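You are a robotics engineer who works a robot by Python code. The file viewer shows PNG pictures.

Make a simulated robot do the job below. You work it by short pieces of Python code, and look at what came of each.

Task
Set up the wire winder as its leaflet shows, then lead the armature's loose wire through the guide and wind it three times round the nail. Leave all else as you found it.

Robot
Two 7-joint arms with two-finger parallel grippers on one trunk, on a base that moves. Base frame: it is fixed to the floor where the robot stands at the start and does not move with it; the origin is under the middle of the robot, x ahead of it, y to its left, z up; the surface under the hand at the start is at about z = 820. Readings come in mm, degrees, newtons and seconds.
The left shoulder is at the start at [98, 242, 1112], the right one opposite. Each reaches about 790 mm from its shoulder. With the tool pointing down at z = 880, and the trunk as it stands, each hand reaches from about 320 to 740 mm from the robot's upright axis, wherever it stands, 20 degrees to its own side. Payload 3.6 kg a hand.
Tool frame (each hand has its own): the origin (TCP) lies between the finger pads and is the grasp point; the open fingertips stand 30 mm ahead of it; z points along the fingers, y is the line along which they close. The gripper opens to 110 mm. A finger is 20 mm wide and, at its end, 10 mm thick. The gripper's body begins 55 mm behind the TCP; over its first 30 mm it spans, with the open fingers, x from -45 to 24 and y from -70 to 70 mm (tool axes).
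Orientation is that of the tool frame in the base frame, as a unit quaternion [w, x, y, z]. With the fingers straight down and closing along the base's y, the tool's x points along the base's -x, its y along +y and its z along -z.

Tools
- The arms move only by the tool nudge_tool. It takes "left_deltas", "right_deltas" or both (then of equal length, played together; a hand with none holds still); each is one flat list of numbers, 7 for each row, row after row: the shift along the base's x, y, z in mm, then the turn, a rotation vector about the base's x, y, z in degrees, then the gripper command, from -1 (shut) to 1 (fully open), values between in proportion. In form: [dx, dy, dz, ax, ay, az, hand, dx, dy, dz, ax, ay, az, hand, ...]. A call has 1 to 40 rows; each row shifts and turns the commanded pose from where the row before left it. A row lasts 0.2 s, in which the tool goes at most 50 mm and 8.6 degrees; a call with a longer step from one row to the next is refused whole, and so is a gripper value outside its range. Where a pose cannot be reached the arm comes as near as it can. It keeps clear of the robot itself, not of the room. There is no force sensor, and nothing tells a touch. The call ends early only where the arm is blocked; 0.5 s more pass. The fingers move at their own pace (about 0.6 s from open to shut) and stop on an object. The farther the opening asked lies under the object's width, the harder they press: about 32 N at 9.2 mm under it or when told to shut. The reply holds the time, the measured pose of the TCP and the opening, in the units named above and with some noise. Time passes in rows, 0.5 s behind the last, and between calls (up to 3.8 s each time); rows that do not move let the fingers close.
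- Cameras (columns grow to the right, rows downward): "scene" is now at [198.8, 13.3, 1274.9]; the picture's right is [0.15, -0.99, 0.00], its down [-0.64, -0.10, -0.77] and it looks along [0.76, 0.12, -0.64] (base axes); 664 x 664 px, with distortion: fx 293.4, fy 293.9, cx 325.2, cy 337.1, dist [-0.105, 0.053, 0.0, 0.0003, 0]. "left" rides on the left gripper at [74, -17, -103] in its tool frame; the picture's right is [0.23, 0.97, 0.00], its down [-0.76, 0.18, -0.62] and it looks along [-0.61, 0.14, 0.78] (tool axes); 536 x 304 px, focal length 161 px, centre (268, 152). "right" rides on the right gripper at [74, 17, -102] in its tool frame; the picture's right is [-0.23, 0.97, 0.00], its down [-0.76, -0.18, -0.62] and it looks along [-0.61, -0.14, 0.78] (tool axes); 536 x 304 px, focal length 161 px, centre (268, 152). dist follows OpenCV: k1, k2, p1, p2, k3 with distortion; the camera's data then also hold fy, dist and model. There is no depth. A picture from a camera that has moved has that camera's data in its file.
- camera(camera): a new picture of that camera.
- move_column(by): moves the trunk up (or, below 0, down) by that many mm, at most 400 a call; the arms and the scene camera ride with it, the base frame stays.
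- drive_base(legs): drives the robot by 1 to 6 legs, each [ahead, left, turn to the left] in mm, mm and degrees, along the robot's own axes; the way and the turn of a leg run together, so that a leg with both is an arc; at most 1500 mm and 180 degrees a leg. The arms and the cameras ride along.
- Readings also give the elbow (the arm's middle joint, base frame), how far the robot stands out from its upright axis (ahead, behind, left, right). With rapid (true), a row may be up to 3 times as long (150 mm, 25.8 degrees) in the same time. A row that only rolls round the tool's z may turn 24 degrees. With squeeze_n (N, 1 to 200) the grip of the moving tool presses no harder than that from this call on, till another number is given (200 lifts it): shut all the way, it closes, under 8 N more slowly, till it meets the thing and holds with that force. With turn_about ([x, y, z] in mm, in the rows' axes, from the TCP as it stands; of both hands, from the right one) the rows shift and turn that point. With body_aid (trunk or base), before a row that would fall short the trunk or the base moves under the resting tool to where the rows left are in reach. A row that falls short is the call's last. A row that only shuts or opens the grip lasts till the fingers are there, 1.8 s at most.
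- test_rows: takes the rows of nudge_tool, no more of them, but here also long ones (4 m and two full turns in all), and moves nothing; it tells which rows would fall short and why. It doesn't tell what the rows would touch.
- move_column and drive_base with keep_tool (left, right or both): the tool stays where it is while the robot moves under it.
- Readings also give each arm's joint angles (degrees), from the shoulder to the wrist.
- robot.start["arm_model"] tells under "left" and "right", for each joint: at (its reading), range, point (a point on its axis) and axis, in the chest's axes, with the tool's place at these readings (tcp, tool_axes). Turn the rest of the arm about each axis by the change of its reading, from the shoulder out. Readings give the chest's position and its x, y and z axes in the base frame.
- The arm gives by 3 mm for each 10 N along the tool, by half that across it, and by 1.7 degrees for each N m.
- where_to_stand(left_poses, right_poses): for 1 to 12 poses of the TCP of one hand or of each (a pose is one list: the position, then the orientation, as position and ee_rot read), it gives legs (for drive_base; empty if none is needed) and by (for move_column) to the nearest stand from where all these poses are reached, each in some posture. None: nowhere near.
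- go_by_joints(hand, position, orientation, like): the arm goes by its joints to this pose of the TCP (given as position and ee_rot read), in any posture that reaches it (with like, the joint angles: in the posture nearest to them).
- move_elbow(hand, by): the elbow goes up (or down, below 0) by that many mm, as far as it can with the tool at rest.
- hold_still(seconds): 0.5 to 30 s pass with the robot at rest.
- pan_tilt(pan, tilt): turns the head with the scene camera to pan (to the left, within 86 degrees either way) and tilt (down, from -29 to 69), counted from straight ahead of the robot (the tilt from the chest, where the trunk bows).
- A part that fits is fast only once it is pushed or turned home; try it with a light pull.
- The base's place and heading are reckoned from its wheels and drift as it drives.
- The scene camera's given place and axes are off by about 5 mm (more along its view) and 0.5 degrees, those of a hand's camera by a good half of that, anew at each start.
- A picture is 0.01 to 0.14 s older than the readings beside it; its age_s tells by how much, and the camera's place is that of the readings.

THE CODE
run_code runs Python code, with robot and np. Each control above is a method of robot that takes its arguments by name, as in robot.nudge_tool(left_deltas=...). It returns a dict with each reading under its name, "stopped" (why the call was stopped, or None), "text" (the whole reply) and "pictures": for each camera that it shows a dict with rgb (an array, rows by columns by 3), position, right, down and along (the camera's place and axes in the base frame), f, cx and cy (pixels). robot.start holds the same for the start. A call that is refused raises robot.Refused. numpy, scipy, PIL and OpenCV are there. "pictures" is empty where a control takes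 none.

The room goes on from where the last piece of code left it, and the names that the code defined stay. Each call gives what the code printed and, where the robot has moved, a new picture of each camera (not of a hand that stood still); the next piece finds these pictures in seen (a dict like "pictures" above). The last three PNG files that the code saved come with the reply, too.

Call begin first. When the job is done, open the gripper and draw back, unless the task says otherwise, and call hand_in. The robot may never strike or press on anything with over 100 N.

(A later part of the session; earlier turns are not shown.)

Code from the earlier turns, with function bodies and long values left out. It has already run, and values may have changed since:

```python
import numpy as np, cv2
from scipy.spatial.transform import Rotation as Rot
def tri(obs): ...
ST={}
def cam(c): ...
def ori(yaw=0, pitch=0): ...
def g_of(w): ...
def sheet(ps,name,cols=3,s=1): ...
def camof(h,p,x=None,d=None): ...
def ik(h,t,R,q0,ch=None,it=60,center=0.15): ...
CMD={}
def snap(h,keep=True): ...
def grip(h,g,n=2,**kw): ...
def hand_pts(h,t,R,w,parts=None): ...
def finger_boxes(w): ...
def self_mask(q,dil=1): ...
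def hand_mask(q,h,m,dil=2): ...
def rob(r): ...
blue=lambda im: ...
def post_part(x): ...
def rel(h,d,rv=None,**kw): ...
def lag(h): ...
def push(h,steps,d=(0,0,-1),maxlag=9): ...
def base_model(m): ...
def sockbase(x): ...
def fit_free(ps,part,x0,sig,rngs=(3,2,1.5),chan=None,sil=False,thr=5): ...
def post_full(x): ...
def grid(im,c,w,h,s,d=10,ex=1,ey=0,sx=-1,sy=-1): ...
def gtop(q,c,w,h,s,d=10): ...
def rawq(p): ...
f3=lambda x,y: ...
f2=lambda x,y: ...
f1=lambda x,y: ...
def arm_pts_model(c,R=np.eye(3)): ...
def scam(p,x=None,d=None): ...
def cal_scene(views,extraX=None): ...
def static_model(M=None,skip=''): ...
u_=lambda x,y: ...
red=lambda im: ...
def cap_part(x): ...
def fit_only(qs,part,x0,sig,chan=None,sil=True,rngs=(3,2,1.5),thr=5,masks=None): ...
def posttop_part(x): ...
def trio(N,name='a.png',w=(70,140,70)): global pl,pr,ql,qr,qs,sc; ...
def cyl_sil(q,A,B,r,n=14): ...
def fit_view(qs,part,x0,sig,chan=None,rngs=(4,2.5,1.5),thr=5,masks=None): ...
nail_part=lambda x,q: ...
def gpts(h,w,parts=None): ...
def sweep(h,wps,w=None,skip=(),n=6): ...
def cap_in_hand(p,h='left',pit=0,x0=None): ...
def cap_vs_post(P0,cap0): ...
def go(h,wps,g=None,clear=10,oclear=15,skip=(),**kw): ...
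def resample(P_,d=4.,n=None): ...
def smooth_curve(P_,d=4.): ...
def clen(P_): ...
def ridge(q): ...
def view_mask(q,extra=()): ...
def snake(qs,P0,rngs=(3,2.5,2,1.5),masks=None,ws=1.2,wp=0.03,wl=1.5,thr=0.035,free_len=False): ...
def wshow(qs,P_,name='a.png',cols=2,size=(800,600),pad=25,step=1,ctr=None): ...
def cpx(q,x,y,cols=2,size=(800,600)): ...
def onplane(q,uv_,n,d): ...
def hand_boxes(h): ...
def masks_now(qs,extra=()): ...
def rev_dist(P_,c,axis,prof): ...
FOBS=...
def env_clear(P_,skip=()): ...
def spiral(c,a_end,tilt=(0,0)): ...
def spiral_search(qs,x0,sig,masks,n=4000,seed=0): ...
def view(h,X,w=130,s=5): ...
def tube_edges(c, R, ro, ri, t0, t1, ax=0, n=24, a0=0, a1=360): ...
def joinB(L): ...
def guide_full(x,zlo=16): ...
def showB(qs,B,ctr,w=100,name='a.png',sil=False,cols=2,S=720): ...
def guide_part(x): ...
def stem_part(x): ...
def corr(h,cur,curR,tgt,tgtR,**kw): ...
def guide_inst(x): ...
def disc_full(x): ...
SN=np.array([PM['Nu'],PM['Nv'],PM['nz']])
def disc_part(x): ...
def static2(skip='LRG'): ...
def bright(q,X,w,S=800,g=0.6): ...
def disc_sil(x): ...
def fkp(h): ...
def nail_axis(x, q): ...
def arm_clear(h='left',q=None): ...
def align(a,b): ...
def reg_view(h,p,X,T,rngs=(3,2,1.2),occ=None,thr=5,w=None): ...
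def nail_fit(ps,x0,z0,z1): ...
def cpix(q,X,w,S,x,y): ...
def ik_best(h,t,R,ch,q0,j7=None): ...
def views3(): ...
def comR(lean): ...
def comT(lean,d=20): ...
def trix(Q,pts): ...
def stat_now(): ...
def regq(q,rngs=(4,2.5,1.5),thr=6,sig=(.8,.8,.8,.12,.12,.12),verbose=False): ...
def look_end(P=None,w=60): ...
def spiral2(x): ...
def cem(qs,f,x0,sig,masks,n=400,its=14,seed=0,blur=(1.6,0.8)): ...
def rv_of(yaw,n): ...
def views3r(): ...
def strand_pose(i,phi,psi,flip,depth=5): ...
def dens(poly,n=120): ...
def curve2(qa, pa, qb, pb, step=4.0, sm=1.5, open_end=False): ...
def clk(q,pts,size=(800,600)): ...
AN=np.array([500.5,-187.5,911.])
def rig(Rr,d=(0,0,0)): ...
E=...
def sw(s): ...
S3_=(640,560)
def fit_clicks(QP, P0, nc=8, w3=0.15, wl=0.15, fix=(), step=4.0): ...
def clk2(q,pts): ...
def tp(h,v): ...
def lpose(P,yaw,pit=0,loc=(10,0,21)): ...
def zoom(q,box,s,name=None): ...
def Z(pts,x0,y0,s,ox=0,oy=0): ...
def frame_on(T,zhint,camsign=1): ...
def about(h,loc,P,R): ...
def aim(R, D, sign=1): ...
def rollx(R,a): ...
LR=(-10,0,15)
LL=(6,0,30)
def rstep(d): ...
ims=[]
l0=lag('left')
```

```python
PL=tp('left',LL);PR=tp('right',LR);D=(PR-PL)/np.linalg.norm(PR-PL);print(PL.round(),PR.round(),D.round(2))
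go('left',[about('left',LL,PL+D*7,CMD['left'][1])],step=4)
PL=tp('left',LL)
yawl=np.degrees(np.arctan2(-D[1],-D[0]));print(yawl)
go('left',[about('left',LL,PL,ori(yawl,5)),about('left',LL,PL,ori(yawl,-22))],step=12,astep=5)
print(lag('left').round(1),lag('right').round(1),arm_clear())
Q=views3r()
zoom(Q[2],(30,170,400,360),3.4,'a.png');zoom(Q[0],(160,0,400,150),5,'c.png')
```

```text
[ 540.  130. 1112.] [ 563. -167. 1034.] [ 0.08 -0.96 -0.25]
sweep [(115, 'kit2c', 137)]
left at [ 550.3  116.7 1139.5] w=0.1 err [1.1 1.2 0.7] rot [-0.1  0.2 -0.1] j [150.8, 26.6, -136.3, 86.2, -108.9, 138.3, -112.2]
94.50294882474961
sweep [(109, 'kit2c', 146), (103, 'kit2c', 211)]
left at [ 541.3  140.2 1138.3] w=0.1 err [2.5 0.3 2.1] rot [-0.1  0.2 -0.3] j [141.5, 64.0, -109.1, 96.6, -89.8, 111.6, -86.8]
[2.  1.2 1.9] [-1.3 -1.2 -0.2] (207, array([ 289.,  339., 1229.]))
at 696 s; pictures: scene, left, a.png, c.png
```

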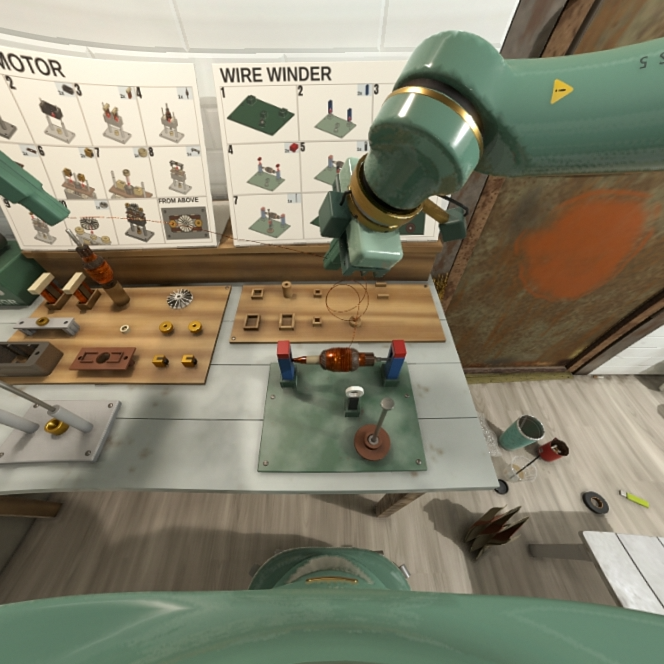

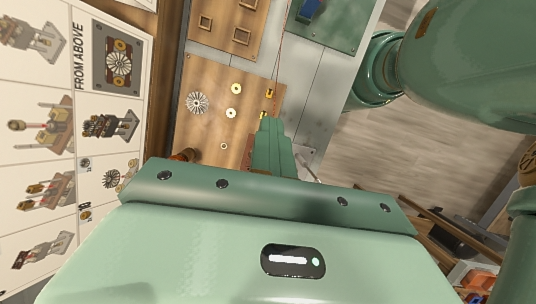

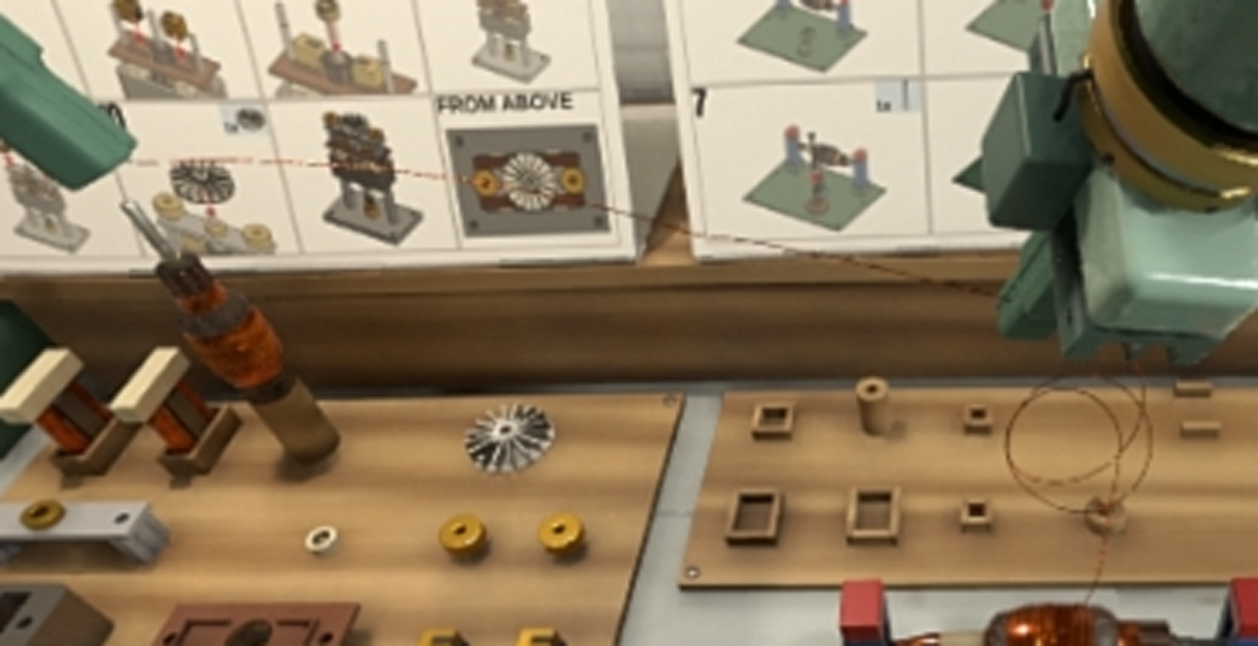

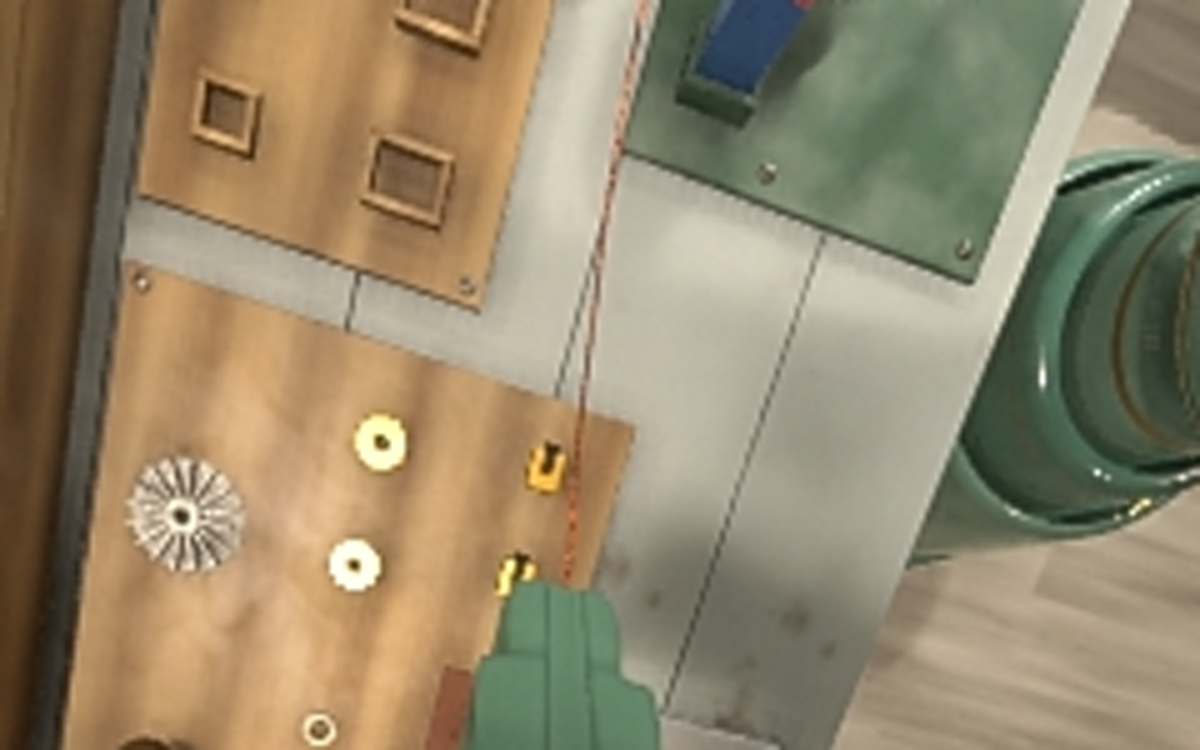

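```python
r0=lag('right');l0=lag('left')
for k in range(5):
    rel('left',-D*2.5,step=2.5,quiet=True);dr=lag('right')-r0;dl=lag('left')-l0
    print(np.linalg.norm(tp('left',LL)-PR).round(1),dl.round(1),dr.round(1))
    if dl@D>2.8 or -dr@D>1.2: break
q=regq(scam(cam('scene')),sig=(2,2,2,.3,.3,.3));a=zoom(q,(30,170,400,300),3.4)
rel('left',D*5,step=2.5,quiet=True)
Q=views3r()
sheet([a,zoom(Q[2],(30,170,400,300),3.4)],'a.png',1)
```

```text
303.5 [-1.8 -0.8 -0.5] [0.5 1.1 0.8]
at 697 s; pictures: scene, a.png
```

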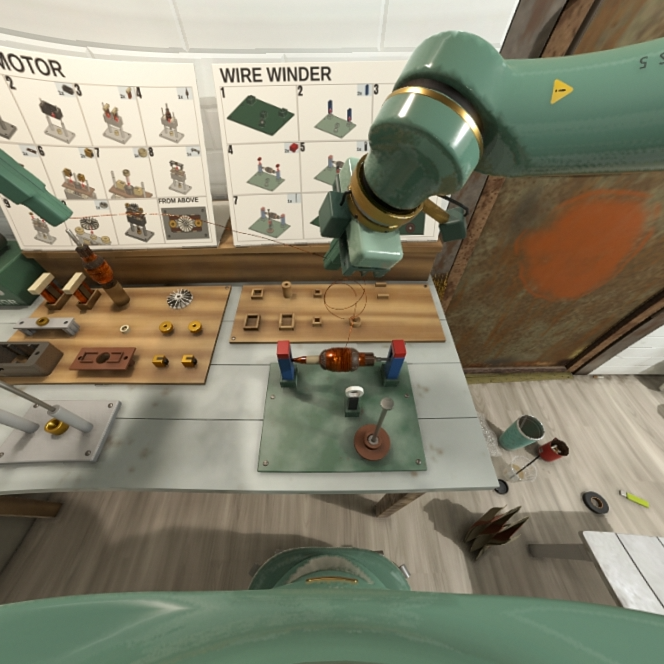

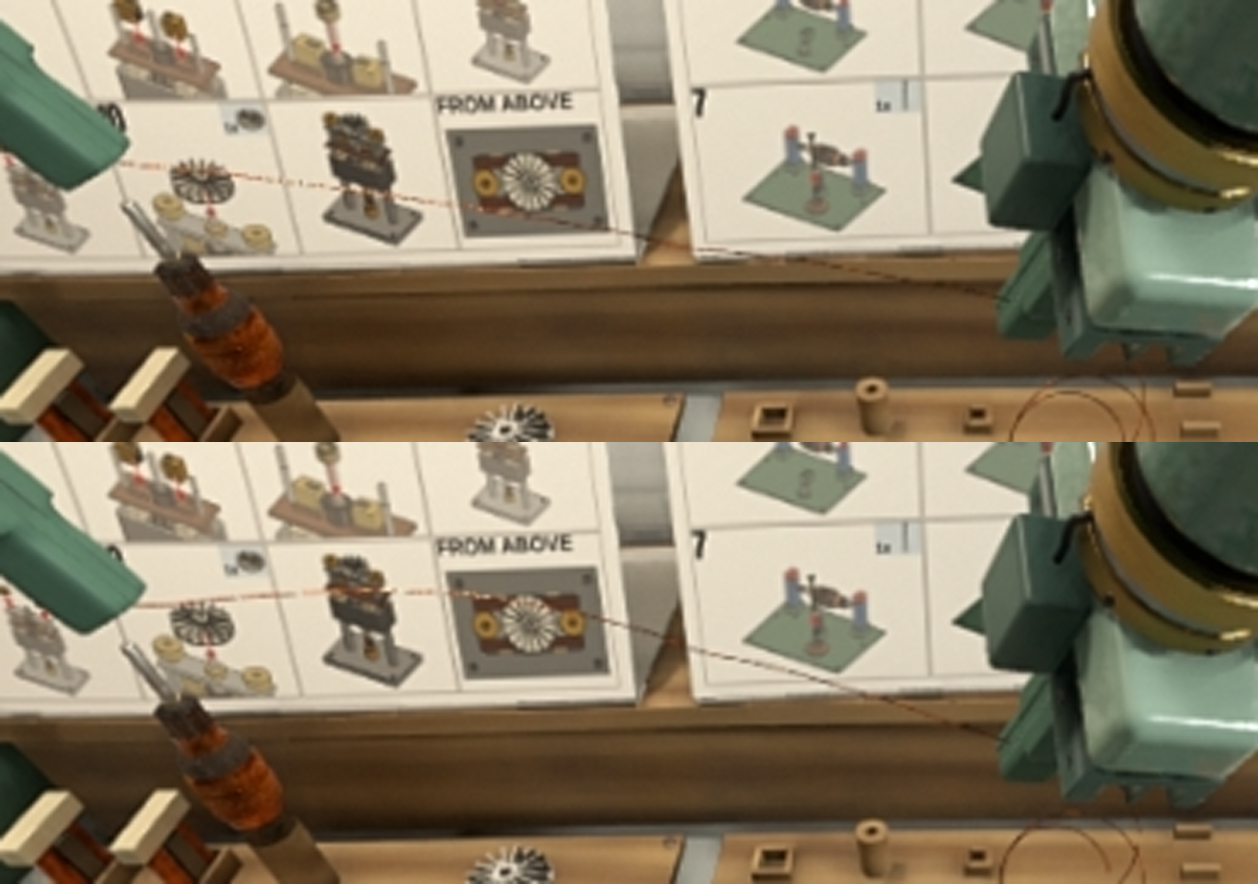

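```python
rel('left',-D*3.5,step=2.5,quiet=True)
grip('right',g_of(30),4)
t,R=CMD['right']
go('right',[(t-R[:,2]*40,R)],step=12)
robot.hold_still(seconds=1)
Q=views3r()
zoom(Q[2],(30,170,400,390),3.4,'a.png');zoom(Q[1],(160,0,400,190),5,'c.png')
```

```text
right width 30.1
sweep [(111, 'arm', 278)]
right at [ 543.  -197.1 1077.7] w=30.1 err [-0.4 -3.1 -1.1] rot [ 0.2  0.1 -0.1] j [120.8, 29.6, -91.7, 116.2, -117.9, 81.9, 147.1]
at 701 s; pictures: scene, right, left, a.png, c.png
```

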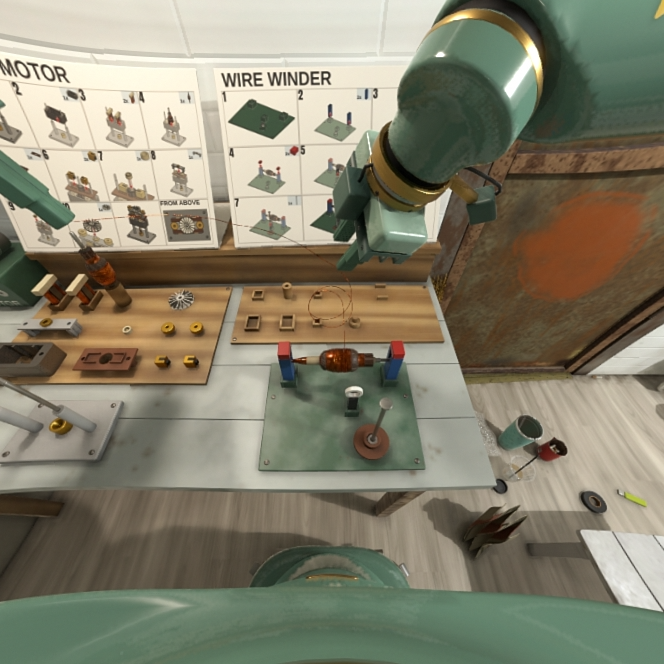

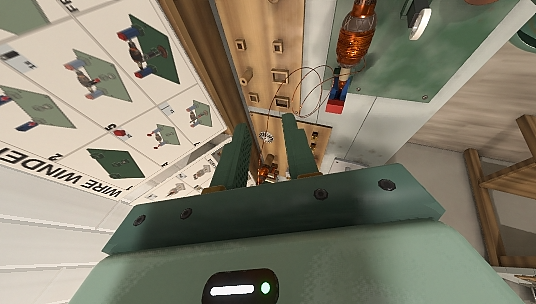

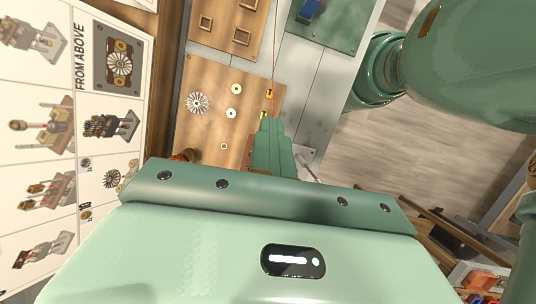

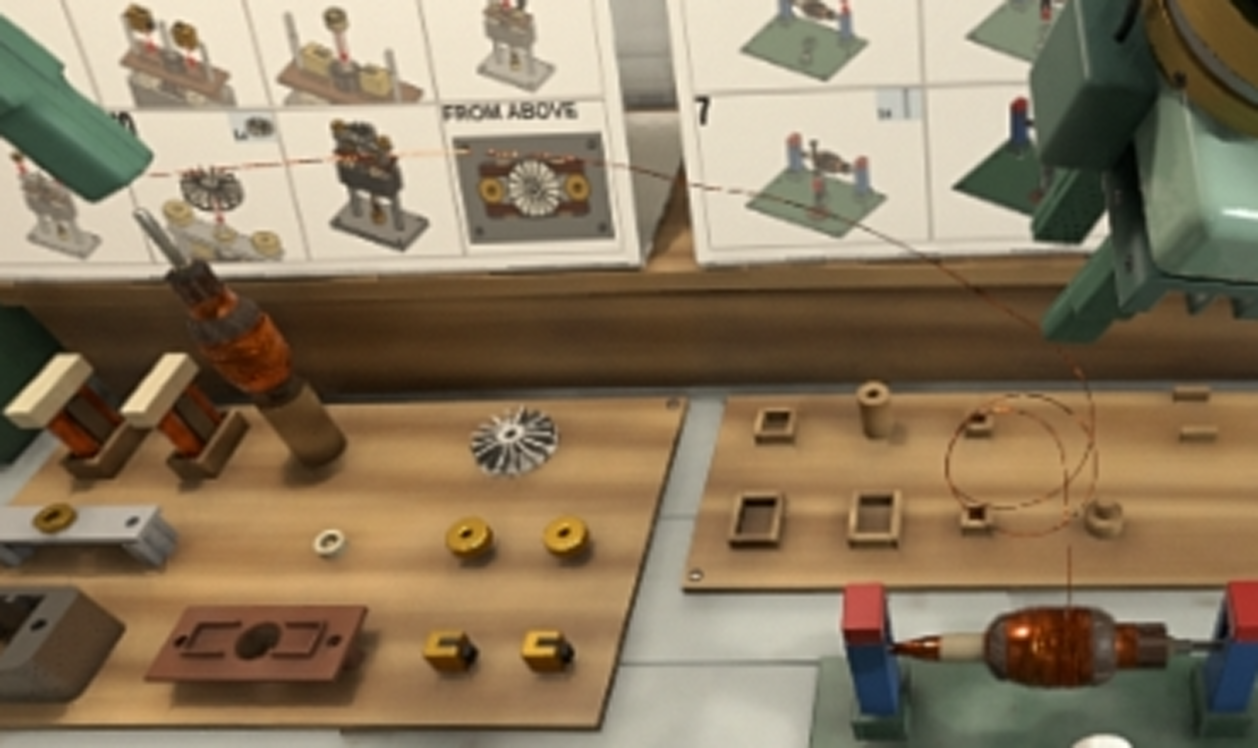

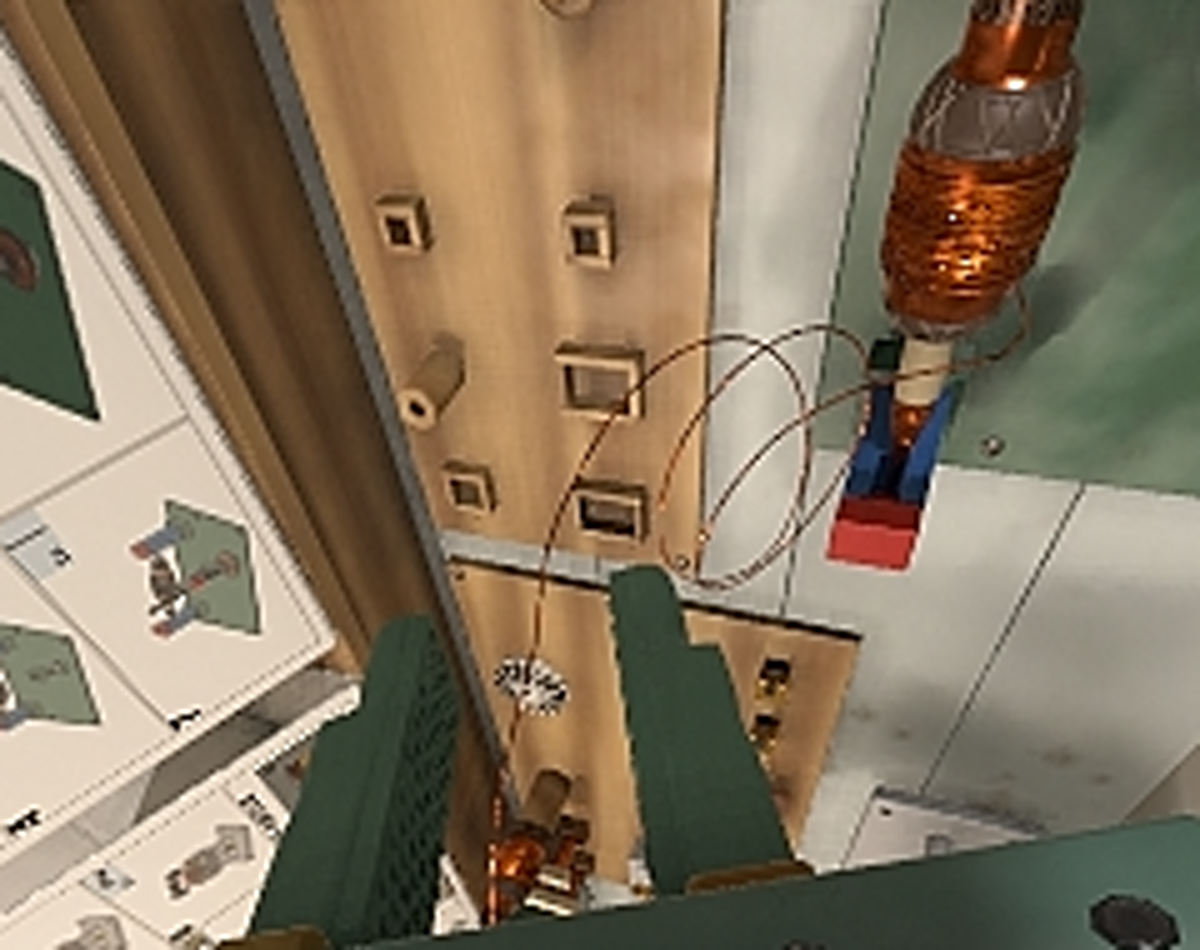

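```python
QS=Q[2];QL=Q[0];QR=Q[1]
cs=Z([(150,175),(270,164),(400,154),(480,151),(560,158),(640,170),(720,187),(800,203),(860,226),(940,265),(1030,325),(1080,372),(1095,430)],30,170,3.4)
Ws=np.array([onplane(QS,c,(1,0.07,0),555) for c in cs]);print(Ws.round(0),np.r_[0,np.cumsum(np.linalg.norm(np.diff(Ws,axis=0),axis=1))].round())
Wr=resample(Ws,4);G=Wr[(165-20)//4]
R=ori(-264,15);t=G-R@np.array([0,0,75.])
print(G,ik('right',t,R,ST['right_joint angles']))
t0,R0=CMD['right']
go('right',[(t0+[0,0,70],None),(t,R)])
Q=views3r()
wshow(Q,Wr,cols=3,size=S3_)
```

```text
[[ 546.  127. 1108.]
 [ 549.   86. 1110.]
 [ 552.   40. 1111.]
 [ 554.   13. 1110.]
 [ 556.  -13. 1106.]
 [ 558.  -39. 1099.]
 [ 560.  -65. 1091.]
 [ 561.  -92. 1083.]
 [ 563. -113. 1072.]
 [ 565. -141. 1053.]
 [ 567. -176. 1023.]
 [ 569. -198.  996.]
 [ 569. -207.  961.]] [  0.  42.  87. 114. 141. 168. 195. 224. 247. 281. 328. 362. 398.]
[ 556.06  -15.12 1105.  ] (array([129.93, -13.12, -90.95,  46.55, -91.58, 110.88, 111.18]), np.float64(6.108013870631257e-13), np.float64(9.881881384689597), array([ 410.54, -316.  , 1281.06]))
sweep [(146, 'arm', 259), (201, 'nailh', 96)]
right at [ 557.6  -38.9 1176.8] w=30.1 err [-0.5 -4.5 -0.6] rot [-0.1  0.2 -0. ] j [129.4, -11.6, -89.8, 49.4, -92.7, 110.6, 112.8]
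at 704 s; pictures: scene, right, a.png
```

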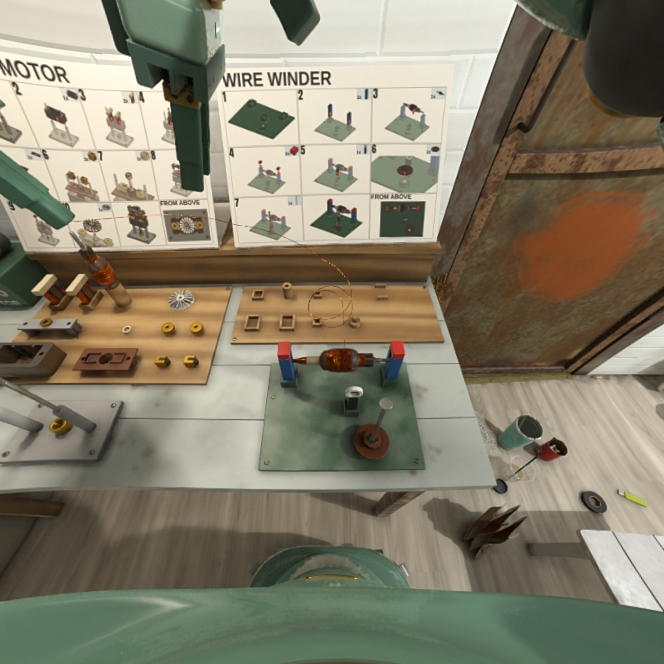

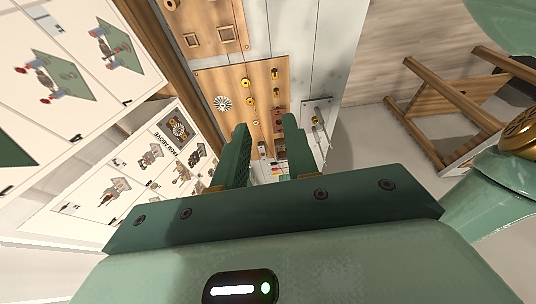

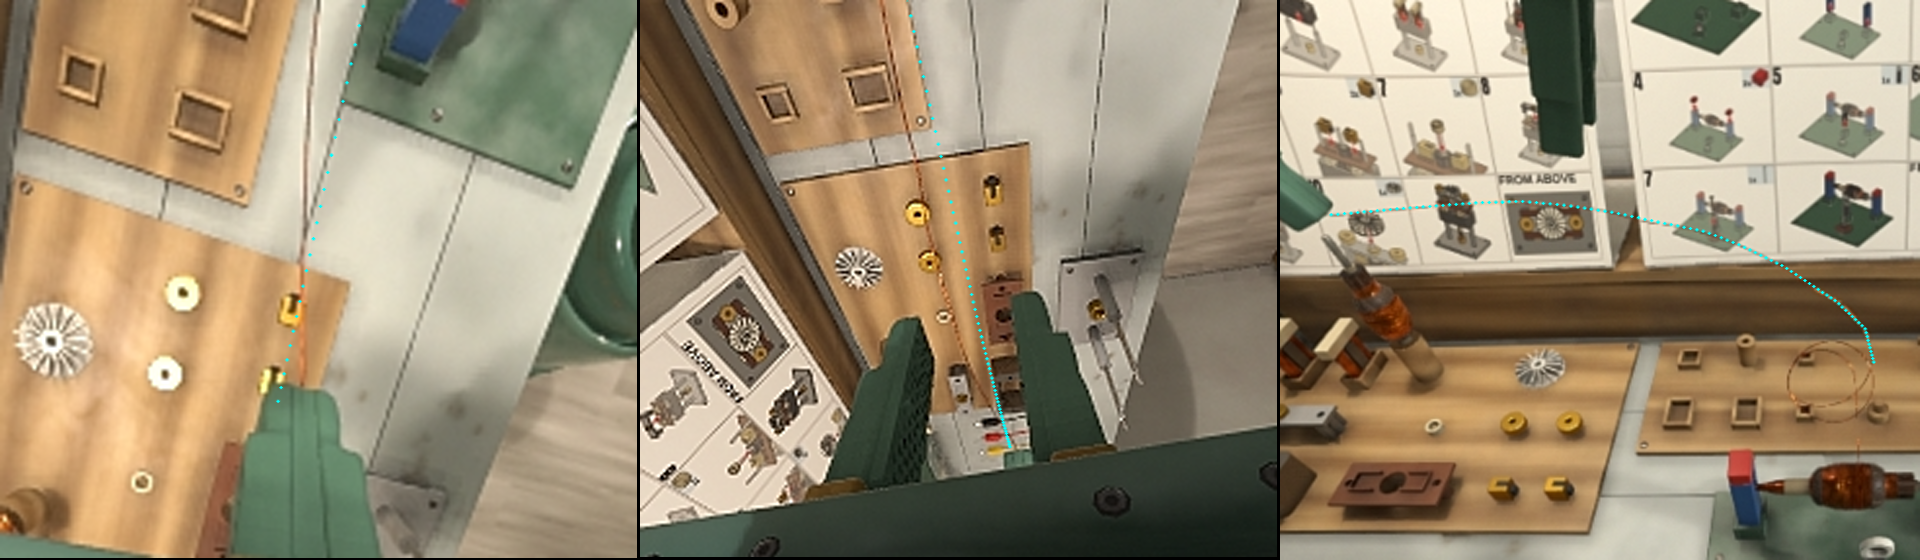

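```python
QP=[clk2(Q[0],[(303,385),(303,300),(305,200),(309,100),(315,5)]),clk2(Q[1],[(884,3),(898,70),(914,150),(927,220),(943,290),(962,350),(985,405)]),(QS,cs[:-2])]
W1=fit_clicks(QP,Wr[:78],nc=8,fix=[(0,Q[0]['t']+Q[0]['R']@np.array([6,0,30.]),2)])
W1,cnt=snake(Q,W1,rngs=(2,1.5),free_len=True)
wshow(Q,W1,cols=3,size=S3_)
for i in range(0,len(W1),5): print(i*4,W1[i].round(1),cnt[i])
```

```text
rms 0.29 len 323.0
0 [ 539.7  124.  1110.1] 0.0
20 [ 546.   105.1 1110. ] 2.0
40 [ 551.3   85.9 1108.8] 1.0
60 [ 556.3   66.6 1107. ] 3.0
80 [ 560.8   47.3 1105.5] 0.0
100 [ 564.3   27.8 1104.2] 1.0
120 [ 566.8    8.3 1101. ] 1.0
140 [ 568.9  -11.2 1097. ] 2.0
160 [ 570.3  -30.3 1091.9] 1.0
180 [ 570.2  -49.3 1085.8] 2.0
200 [ 570.5  -68.8 1081.4] 0.0
220 [ 571.3  -87.9 1076.1] 0.0
240 [ 571.2 -106.2 1068.1] 0.0
260 [ 570.3 -123.8 1058.7] 0.0
280 [ 569.  -140.9 1048.5] 1.0
300 [ 567.2 -157.1 1037. ] 1.0
320 [ 566.2 -173.6 1026. ] 1.0
at 704 s; pictures: a.png
```

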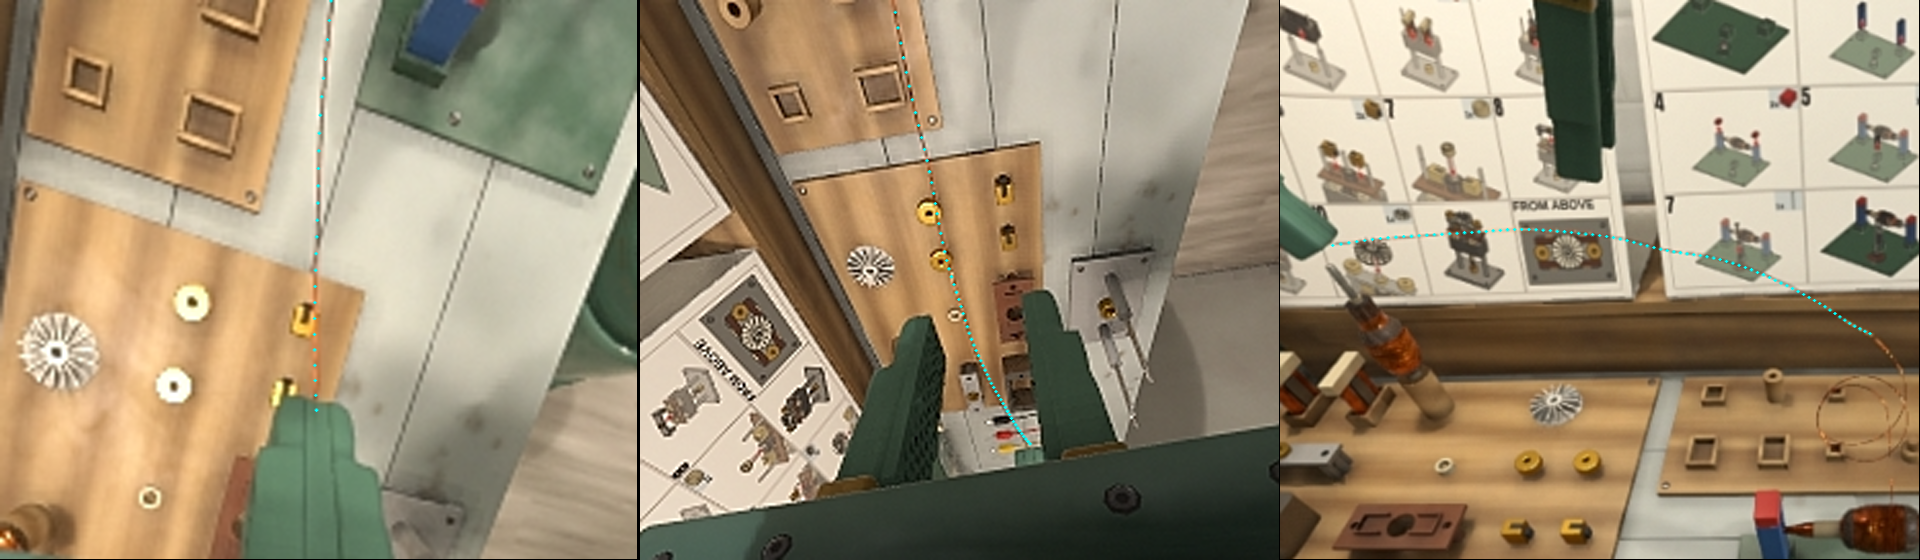

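```python
i=38;G=W1[i];T=W1[i+3]-W1[i-3];yw=np.degrees(np.arctan2(-T[1],-T[0]))-360;print(G,T,yw)
Rg=ori(yw,25);tg=G-Rg@np.array([0,0,17.])+[0.5,3.5,0.5]
go('right',[(tg-Rg[:,2]*35,Rg),(tg,Rg)],step=12)
q=regq(camof('right',snap('right')));print('wire in tool',((G-q['t'])@q['R']).round(1))
grip('right',-1,4)
Q=views3r()
wshow([q]+Q[1:],None,cols=3,size=S3_,ctr=W1[i-20:i+20])
```

```text
[ 570.04  -22.71 1094.21] [  1.46 -22.95  -6.39] -266.34941845211597
sweep [(186, 'kit2b', 101), (159, 'kit2b', 123)]
right at [ 569.4  -29.5 1109.2] w=30.1 err [-1.6 -3.1 -0.9] rot [ 0.  -0.1  0.1] j [117.0, -4.3, -85.5, 63.4, -94.0, 92.3, 127.3]
wire in tool [-0.  -0.7 16.4]
right width 0.0
at 707 s; pictures: scene, right, a.png
```

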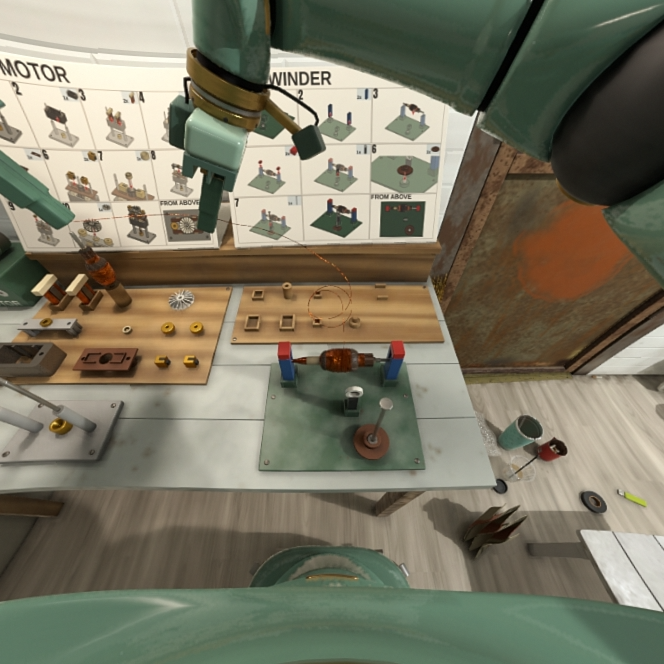

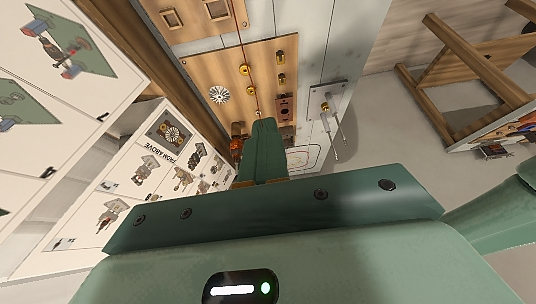

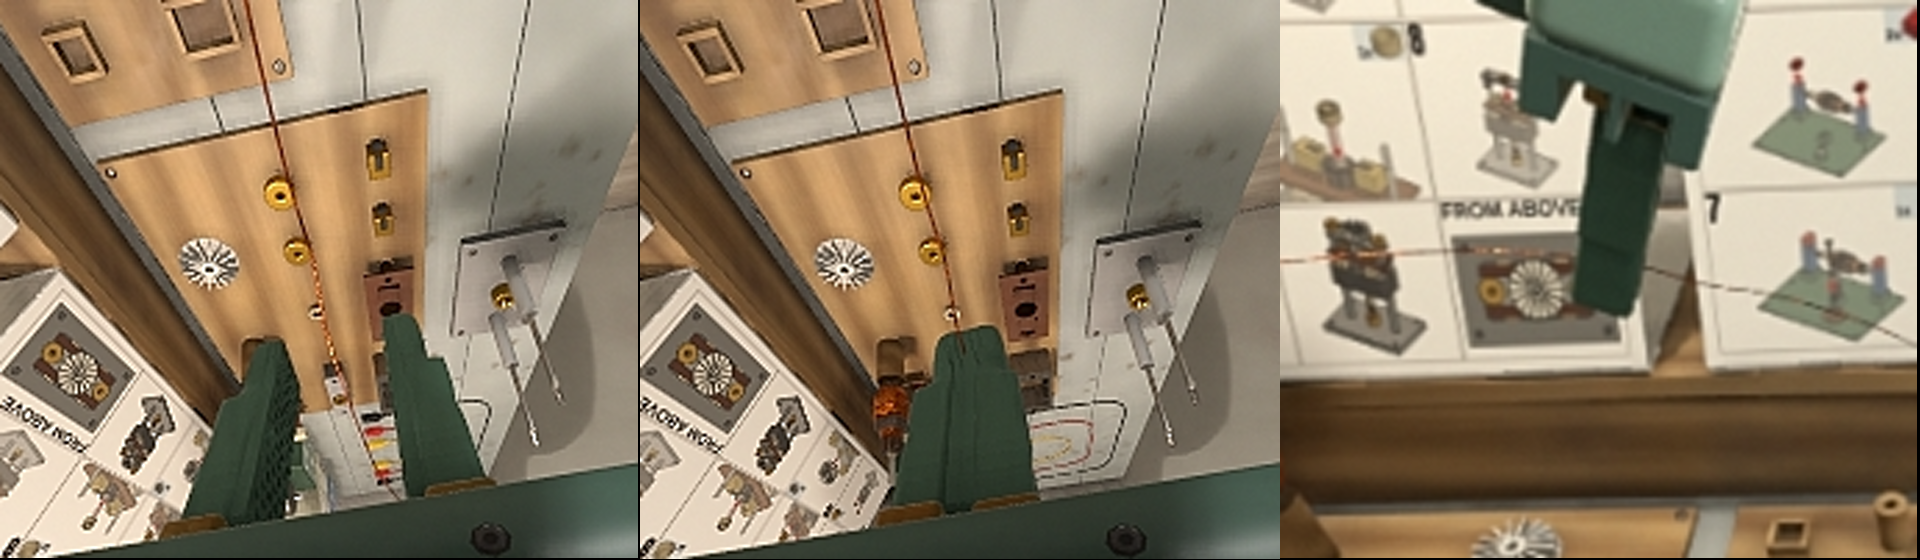

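```python
grip('left',g_of(40),4)
q1=regq(camof('left',snap('left')))
t,R=CMD['left']
go('left',[(t-R[:,2]*15-R[:,0]*15,R)],step=12)
robot.hold_still(seconds=1)
Q=views3r()
wshow([q1,Q[0],Q[2]],None,cols=3,size=S3_,ctr=W1[:12])
```

```text
left width 39.9
sweep [(96, 'kit2c', 127)]
left at [ 538.5  160.4 1145.7] w=39.9 err [1.3 0.  1. ] rot [-0.1  0.3 -0.2] j [142.7, 65.3, -111.0, 94.7, -91.0, 114.1, -91.0]
at 710 s; pictures: scene, left, a.png
```

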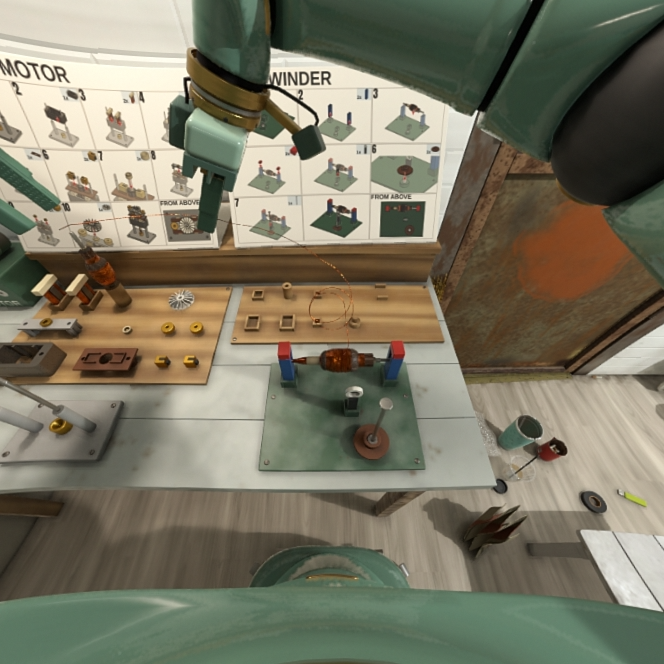

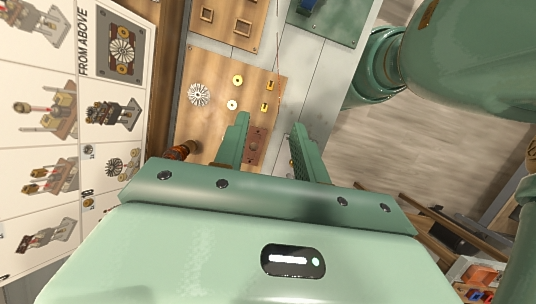

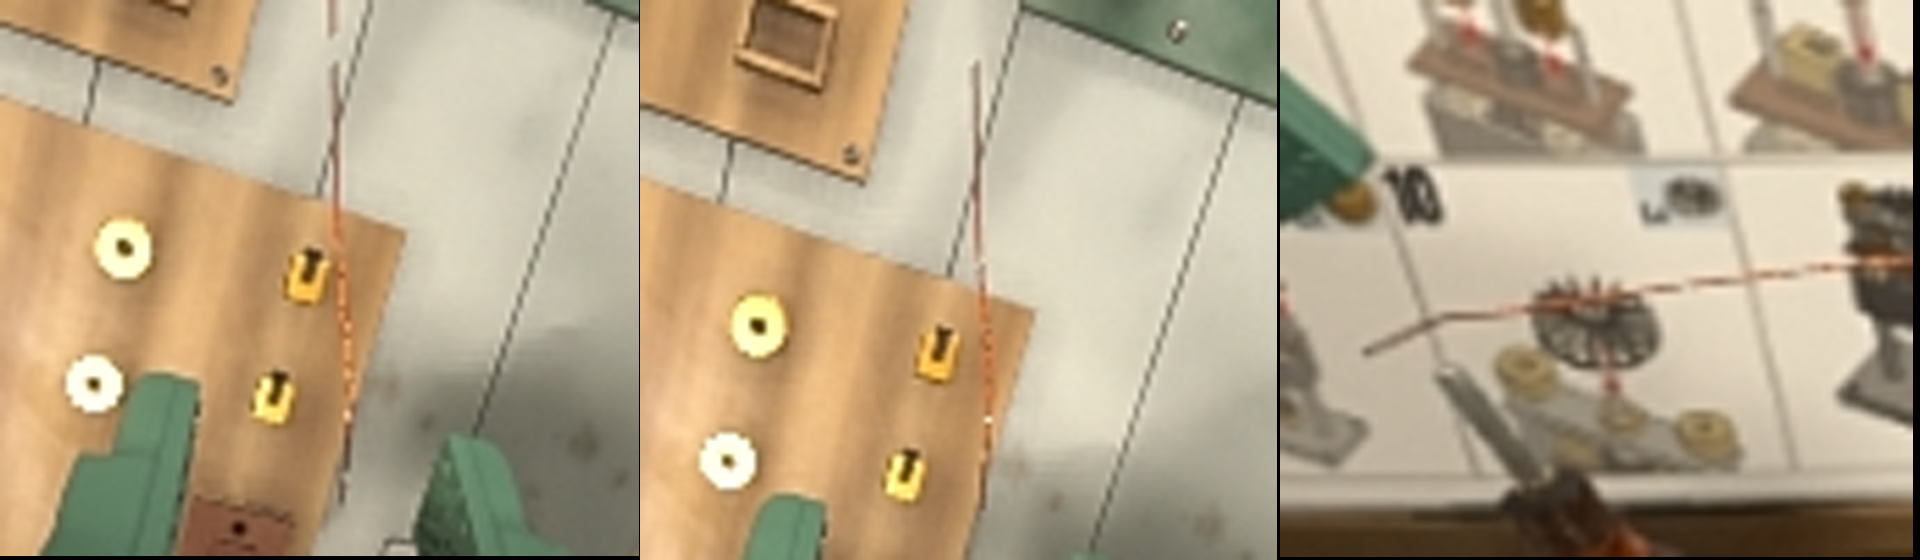

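```python
tipc=[(q1,*cpx(q1,342,502,size=S3_)),(Q[0],*cpx(Q[0],981,507,size=S3_)),(Q[2],*cpx(Q[2],1364,353,size=S3_))]
TIP,e=tri(tipc);print(TIP.round(1),e)
KN,e=tri([(q1,*cpx(q1,350,420,size=S3_)),(Q[2],*cpx(Q[2],1445,318,size=S3_))]);print(KN.round(1),e)
P0=resample(np.vstack([TIP,KN,W1[8:39]]),4)
W2,cnt=snake([q1]+Q,P0,rngs=(3,2,1.5),free_len=True,ws=0.6)
wshow([q1,Q[0],Q[2]],W2,cols=3,size=S3_)
qr=Q[1];WT=(W2-qr['t'])@qr['R'];print(WT[::3].round(1),cnt[::3],clen(W2))
```

```text
[ 531.9  137.  1106.2] [array([ 0.2, -0. ]), array([0.2, 0.8]), array([ 0.9, -0.2])]
[ 535.3  123.  1110.2] [array([0.3, 0.6]), array([ 0.7, -0.1])]
[[-155.9   26.3   72.2]
 [-144.8   25.4   67.4]
 [-133.8   23.2   62.8]
 [-123.1   19.7   58.4]
 [-112.5   15.9   54. ]
 [-101.7   13.1   49.4]
 [ -90.8   10.    45.1]
 [ -79.7    7.1   41.3]
 [ -68.5    5.1   37.3]
 [ -57.5    3.4   32.6]
 [ -46.1    2.    28.6]
 [ -34.5    1.1   24.9]
 [ -22.9    1.5   21.7]
 [ -11.6    4.9   21.9]
 [  -1.8   11.    26. ]] [0. 0. 3. 3. 2. 3. 1. 1. 0. 2. 1. 0. 1. 0. 0.] 169.56218779164865
at 710 s; pictures: a.png
```

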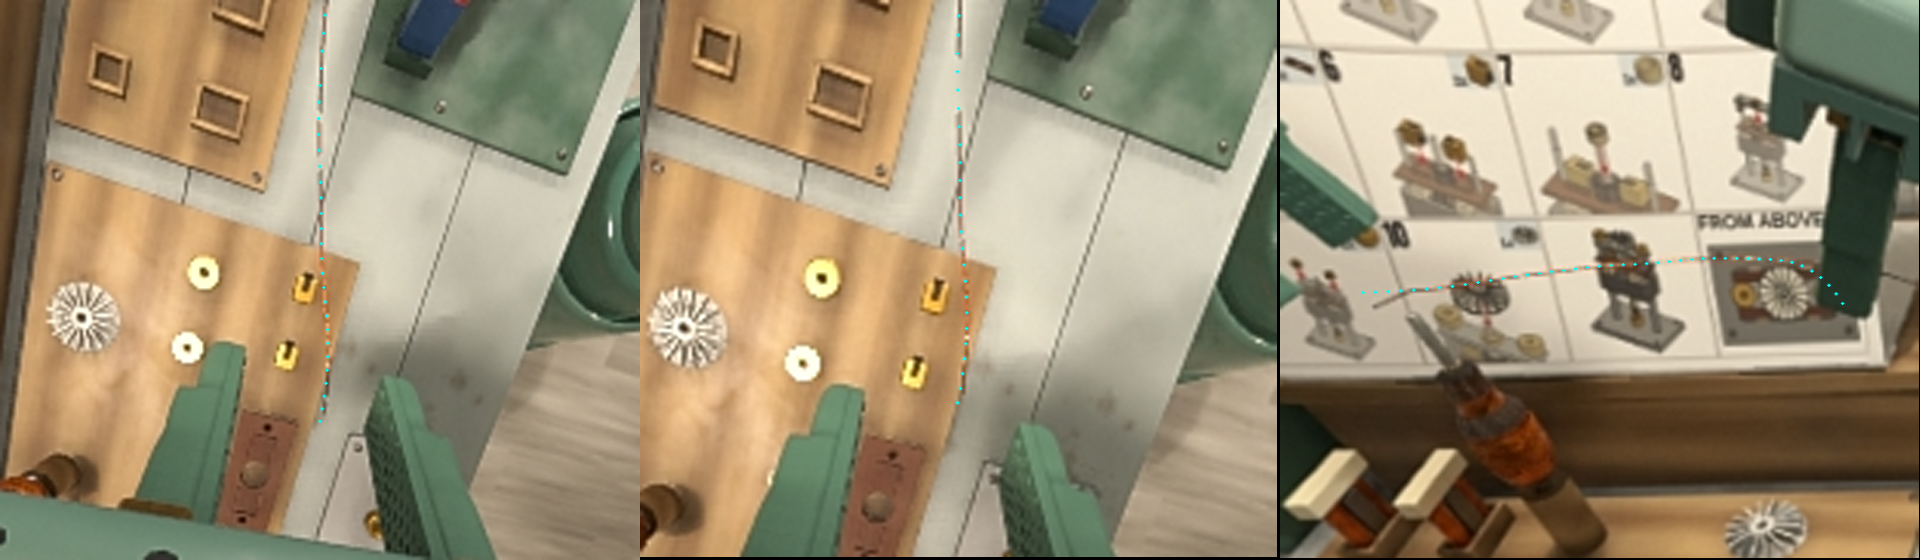

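```python
W2c=resample(np.vstack([TIP,KN,W2[7:30],W1[29:39]]),4)
WT=(W2c-qr['t'])@qr['R'];print(WT[::3].round(1),clen(W2c));TT=WT[0].copy()
def thread_pose(s,yaw=22,slope=12,roll=0,off=(0,0,0)):
    # wire point at arclength s from the tip sits in the eye; the stretch behind it has the given heading
    S=np.arange(len(WT))*clen(WT)/(len(WT)-1);f=lambda x:np.array([np.interp(x,S,WT[:,k]) for k in range(3)])
    s0=max(s,15);d=f(s0+66)-f(s0);d/=np.linalg.norm(d)
    y,sl=np.radians([yaw,slope]);Dw=np.array([np.cos(y)*np.cos(sl),-np.sin(y)*np.cos(sl),np.sin(sl)])
    R0=ori(-180-yaw,10);a=R0@d;n=np.cross(a,Dw);R=Rot.from_rotvec(Dw*np.radians(roll)).as_matrix()@Rot.from_rotvec(n/np.linalg.norm(n)*np.arctan2(np.linalg.norm(n),a@Dw)).as_matrix()@R0
    p=f(s) if s>=0 else f(0)+(f(0)-f(20))/20*(-s)
    return E+np.array(off)-R@p,R
print(E)
q=np.array(ST['right_joint angles'],float);q[6]=70
for s in (-15,0,15,30,45,60,70):
    t,R=thread_pose(s);q,err,mar,elb=ik('right',t,R,q);Ww=t+WT@R.T
    print(s,t.round(),R[:,2].round(2),q.round(),round(err,1),round(mar),env_clear(hand_pts('right',t,R,0)),'wire-arm',FOBS['arm'](Ww).min().round(1),'tip',Ww[0].round())
```

```text
[[-152.1   28.1   75.2]
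 [-143.2   26.2   67.5]
 [-133.    23.1   62.5]
 [-122.5   19.5   58.2]
 [-112.    15.8   53.8]
 [-101.4   13.    49.3]
 [ -90.7    9.9   45. ]
 [ -79.7    7.1   41.3]
 [ -68.6    5.1   37.4]
 [ -57.8    3.4   32.7]
 [ -46.6    2.3   28.9]
 [ -35.1    2.    25.6]
 [ -23.6    1.7   22.6]
 [ -12.     1.1   20. ]
 [  -0.3    0.8   17.7]] 166.87288968398258
[[ 560.61 -113.74  988.86]
 [ 564.15 -113.64  986.95]
 [ 567.2  -112.61  984.42]
 [ 570.05 -111.46  981.72]
 [ 572.89 -110.54  978.92]
 [ 575.84 -110.2   976.11]
 [ 578.73 -110.31  973.22]
 [ 581.54 -110.97  970.32]
 [ 584.13 -111.84  967.26]
 [ 586.5  -113.04  964.15]
 [ 588.62 -114.49  960.96]
 [ 590.46 -116.21  957.74]
 [ 592.   -118.16  954.48]
 [ 593.24 -120.37  951.27]
 [ 594.18 -122.71  948.05]
 [ 594.85 -125.32  944.96]
 [ 595.25 -128.09  941.97]
 [ 595.39 -131.01  939.11]
 [ 595.22 -134.02  936.33]
 [ 594.78 -137.14  933.72]
 [ 594.04 -140.27  931.19]]
Traceback (most recent call last):
  File "code231", line 15, in <module>
    t,R=thread_pose(s);q,err,mar,elb=ik('right',t,R,q);Ww=t+WT@R.T
                                     ~~^^^^^^^^^^^^^^^
  File "code27", line 18, in ik
    p,Q,P,A=fkf(h,q,ch);e=np.concatenate([(t-p)/200,Rot.from_matrix(R@Q.T).as_rotvec()])
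                          ~~~~~~~~~~~~~~^^^^^^^^^^^^^^^^^^^^^^^^^^^^^^^^^^^^^^^^^^^^^^^^
ValueError: all the input arrays must have same number of dimensions, but the array at index 0 has 2 dimension(s) and the array at index 1 has 1 dimension(s)
at 710 s; pictures: none, as the robot has not moved
```

```python
EYE=np.array([441.3,-207.4,892.3]);NAIL=np.array([384.8,-234.7]);print(SN,AN)
def thread_pose(s,yaw=22,slope=12,roll=0,off=(0,0,0)):
    S=np.arange(len(WT))*clen(WT)/(len(WT)-1);f=lambda x:np.array([np.interp(x,S,WT[:,k]) for k in range(3)])
    s0=max(s,15);d=f(s0+66)-f(s0);d/=np.linalg.norm(d)
    y,sl=np.radians([yaw,slope]);Dw=np.array([np.cos(y)*np.cos(sl),-np.sin(y)*np.cos(sl),np.sin(sl)])
    R0=ori(-180-yaw,10);a=R0@d;n=np.cross(a,Dw);R=Rot.from_rotvec(Dw*np.radians(roll)).as_matrix()@Rot.from_rotvec(n/np.linalg.norm(n)*np.arctan2(np.linalg.norm(n),a@Dw)).as_matrix()@R0
    p=f(s) if s>=0 else f(0)+(f(0)-f(20))/20*(-s)
    return EYE+np.array(off)-R@p,R
q=np.array(ST['right_joint angles'],float);q[6]=70
for s in (-15,0,15,30,45,60,70):
    t,R=thread_pose(s);q,err,mar,elb=ik('right',t,R,q);Ww=t+WT@R.T
    print(s,t.round(),R[:,2].round(2),q.round(),round(err,1),round(mar),env_clear(hand_pts('right',t,R,0)),'wire-arm',FOBS['arm'](Ww).min().round(1),'tip',Ww[0].round())
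```

```text
[ 384.81 -234.67  851.99] [ 500.5 -187.5  911. ]
-15 [ 598. -292.  947.] [-0.11  0.15 -0.98] [ 107.   29.  -99.   86. -103.   96.   62.] 0.0 48 (np.float64(65.02884248849465), 'postR') wire-arm 14.6 tip [ 453. -213.  899.]
0 [ 586. -287.  940.] [-0.11  0.15 -0.98] [ 106.   30.  -99.   89. -105.   95.   66.] 0.0 48 (np.float64(52.98271461447473), 'postR') wire-arm 11.2 tip [ 441. -207.  892.]
15 [ 575. -280.  933.] [-0.11  0.15 -0.98] [ 105.   30.  -98.   92. -105.   94.   69.] 0.0 49 (np.float64(40.33568078534243), 'postR') wire-arm 6.3 tip [ 430. -201.  885.]
30 [ 562. -272.  931.] [-0.1   0.14 -0.98] [ 105.   30.  -99.   95. -106.   94.   71.] 0.0 48 (np.float64(28.147296971507508), 'postR') wire-arm 5.9 tip [ 416. -197.  881.]
45 [ 551. -262.  928.] [-0.11  0.13 -0.99] [ 105.   29.  -99.   97. -107.   94.   71.] 0.0 47 (np.float64(16.79724429518012), 'postR') wire-arm 6.0 tip [ 401. -194.  878.]
60 [ 539. -253.  927.] [-0.1   0.1  -0.99] [ 105.   27. -100.   99. -108.   93.   73.] 0.0 45 (np.float64(8.356545872971484), 'postR') wire-arm 6.3 tip [ 387. -192.  873.]
70 [ 530. -247.  926.] [-0.09  0.09 -0.99] [ 106.   26. -100.  101. -108.   93.   74.] 0.0 43 (np.float64(6.7284075306713635), 'arm') wire-arm 6.3 tip [ 378. -191.  870.]
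at 710 s; pictures: none, as the robot has not moved
```

```python
LG=(0,0,17)
go('right',[about('right',LG,(585,-90,1080),ori(-255,20)),about('right',LG,(600,-160,1060),ori(-235,14))],step=15,astep=4)
Q=views3r()
zoom(Q[2],(170,180,500,400),3.6,'a.png');zoom(Q[1],(100,0,460,190),3.4,'c.png')
```

```text
sweep [(155, 'postL', 156), (151, 'postL', 218)]
right at [ 601.8 -165.8 1077.8] w=0.0 err [-0.6 -2.5  1.3] rot [-0.1  0.1 -0. ] j [119.4, 7.5, -96.7, 65.3, -93.1, 107.7, 77.7]
at 713 s; pictures: scene, right, a.png, c.png
```

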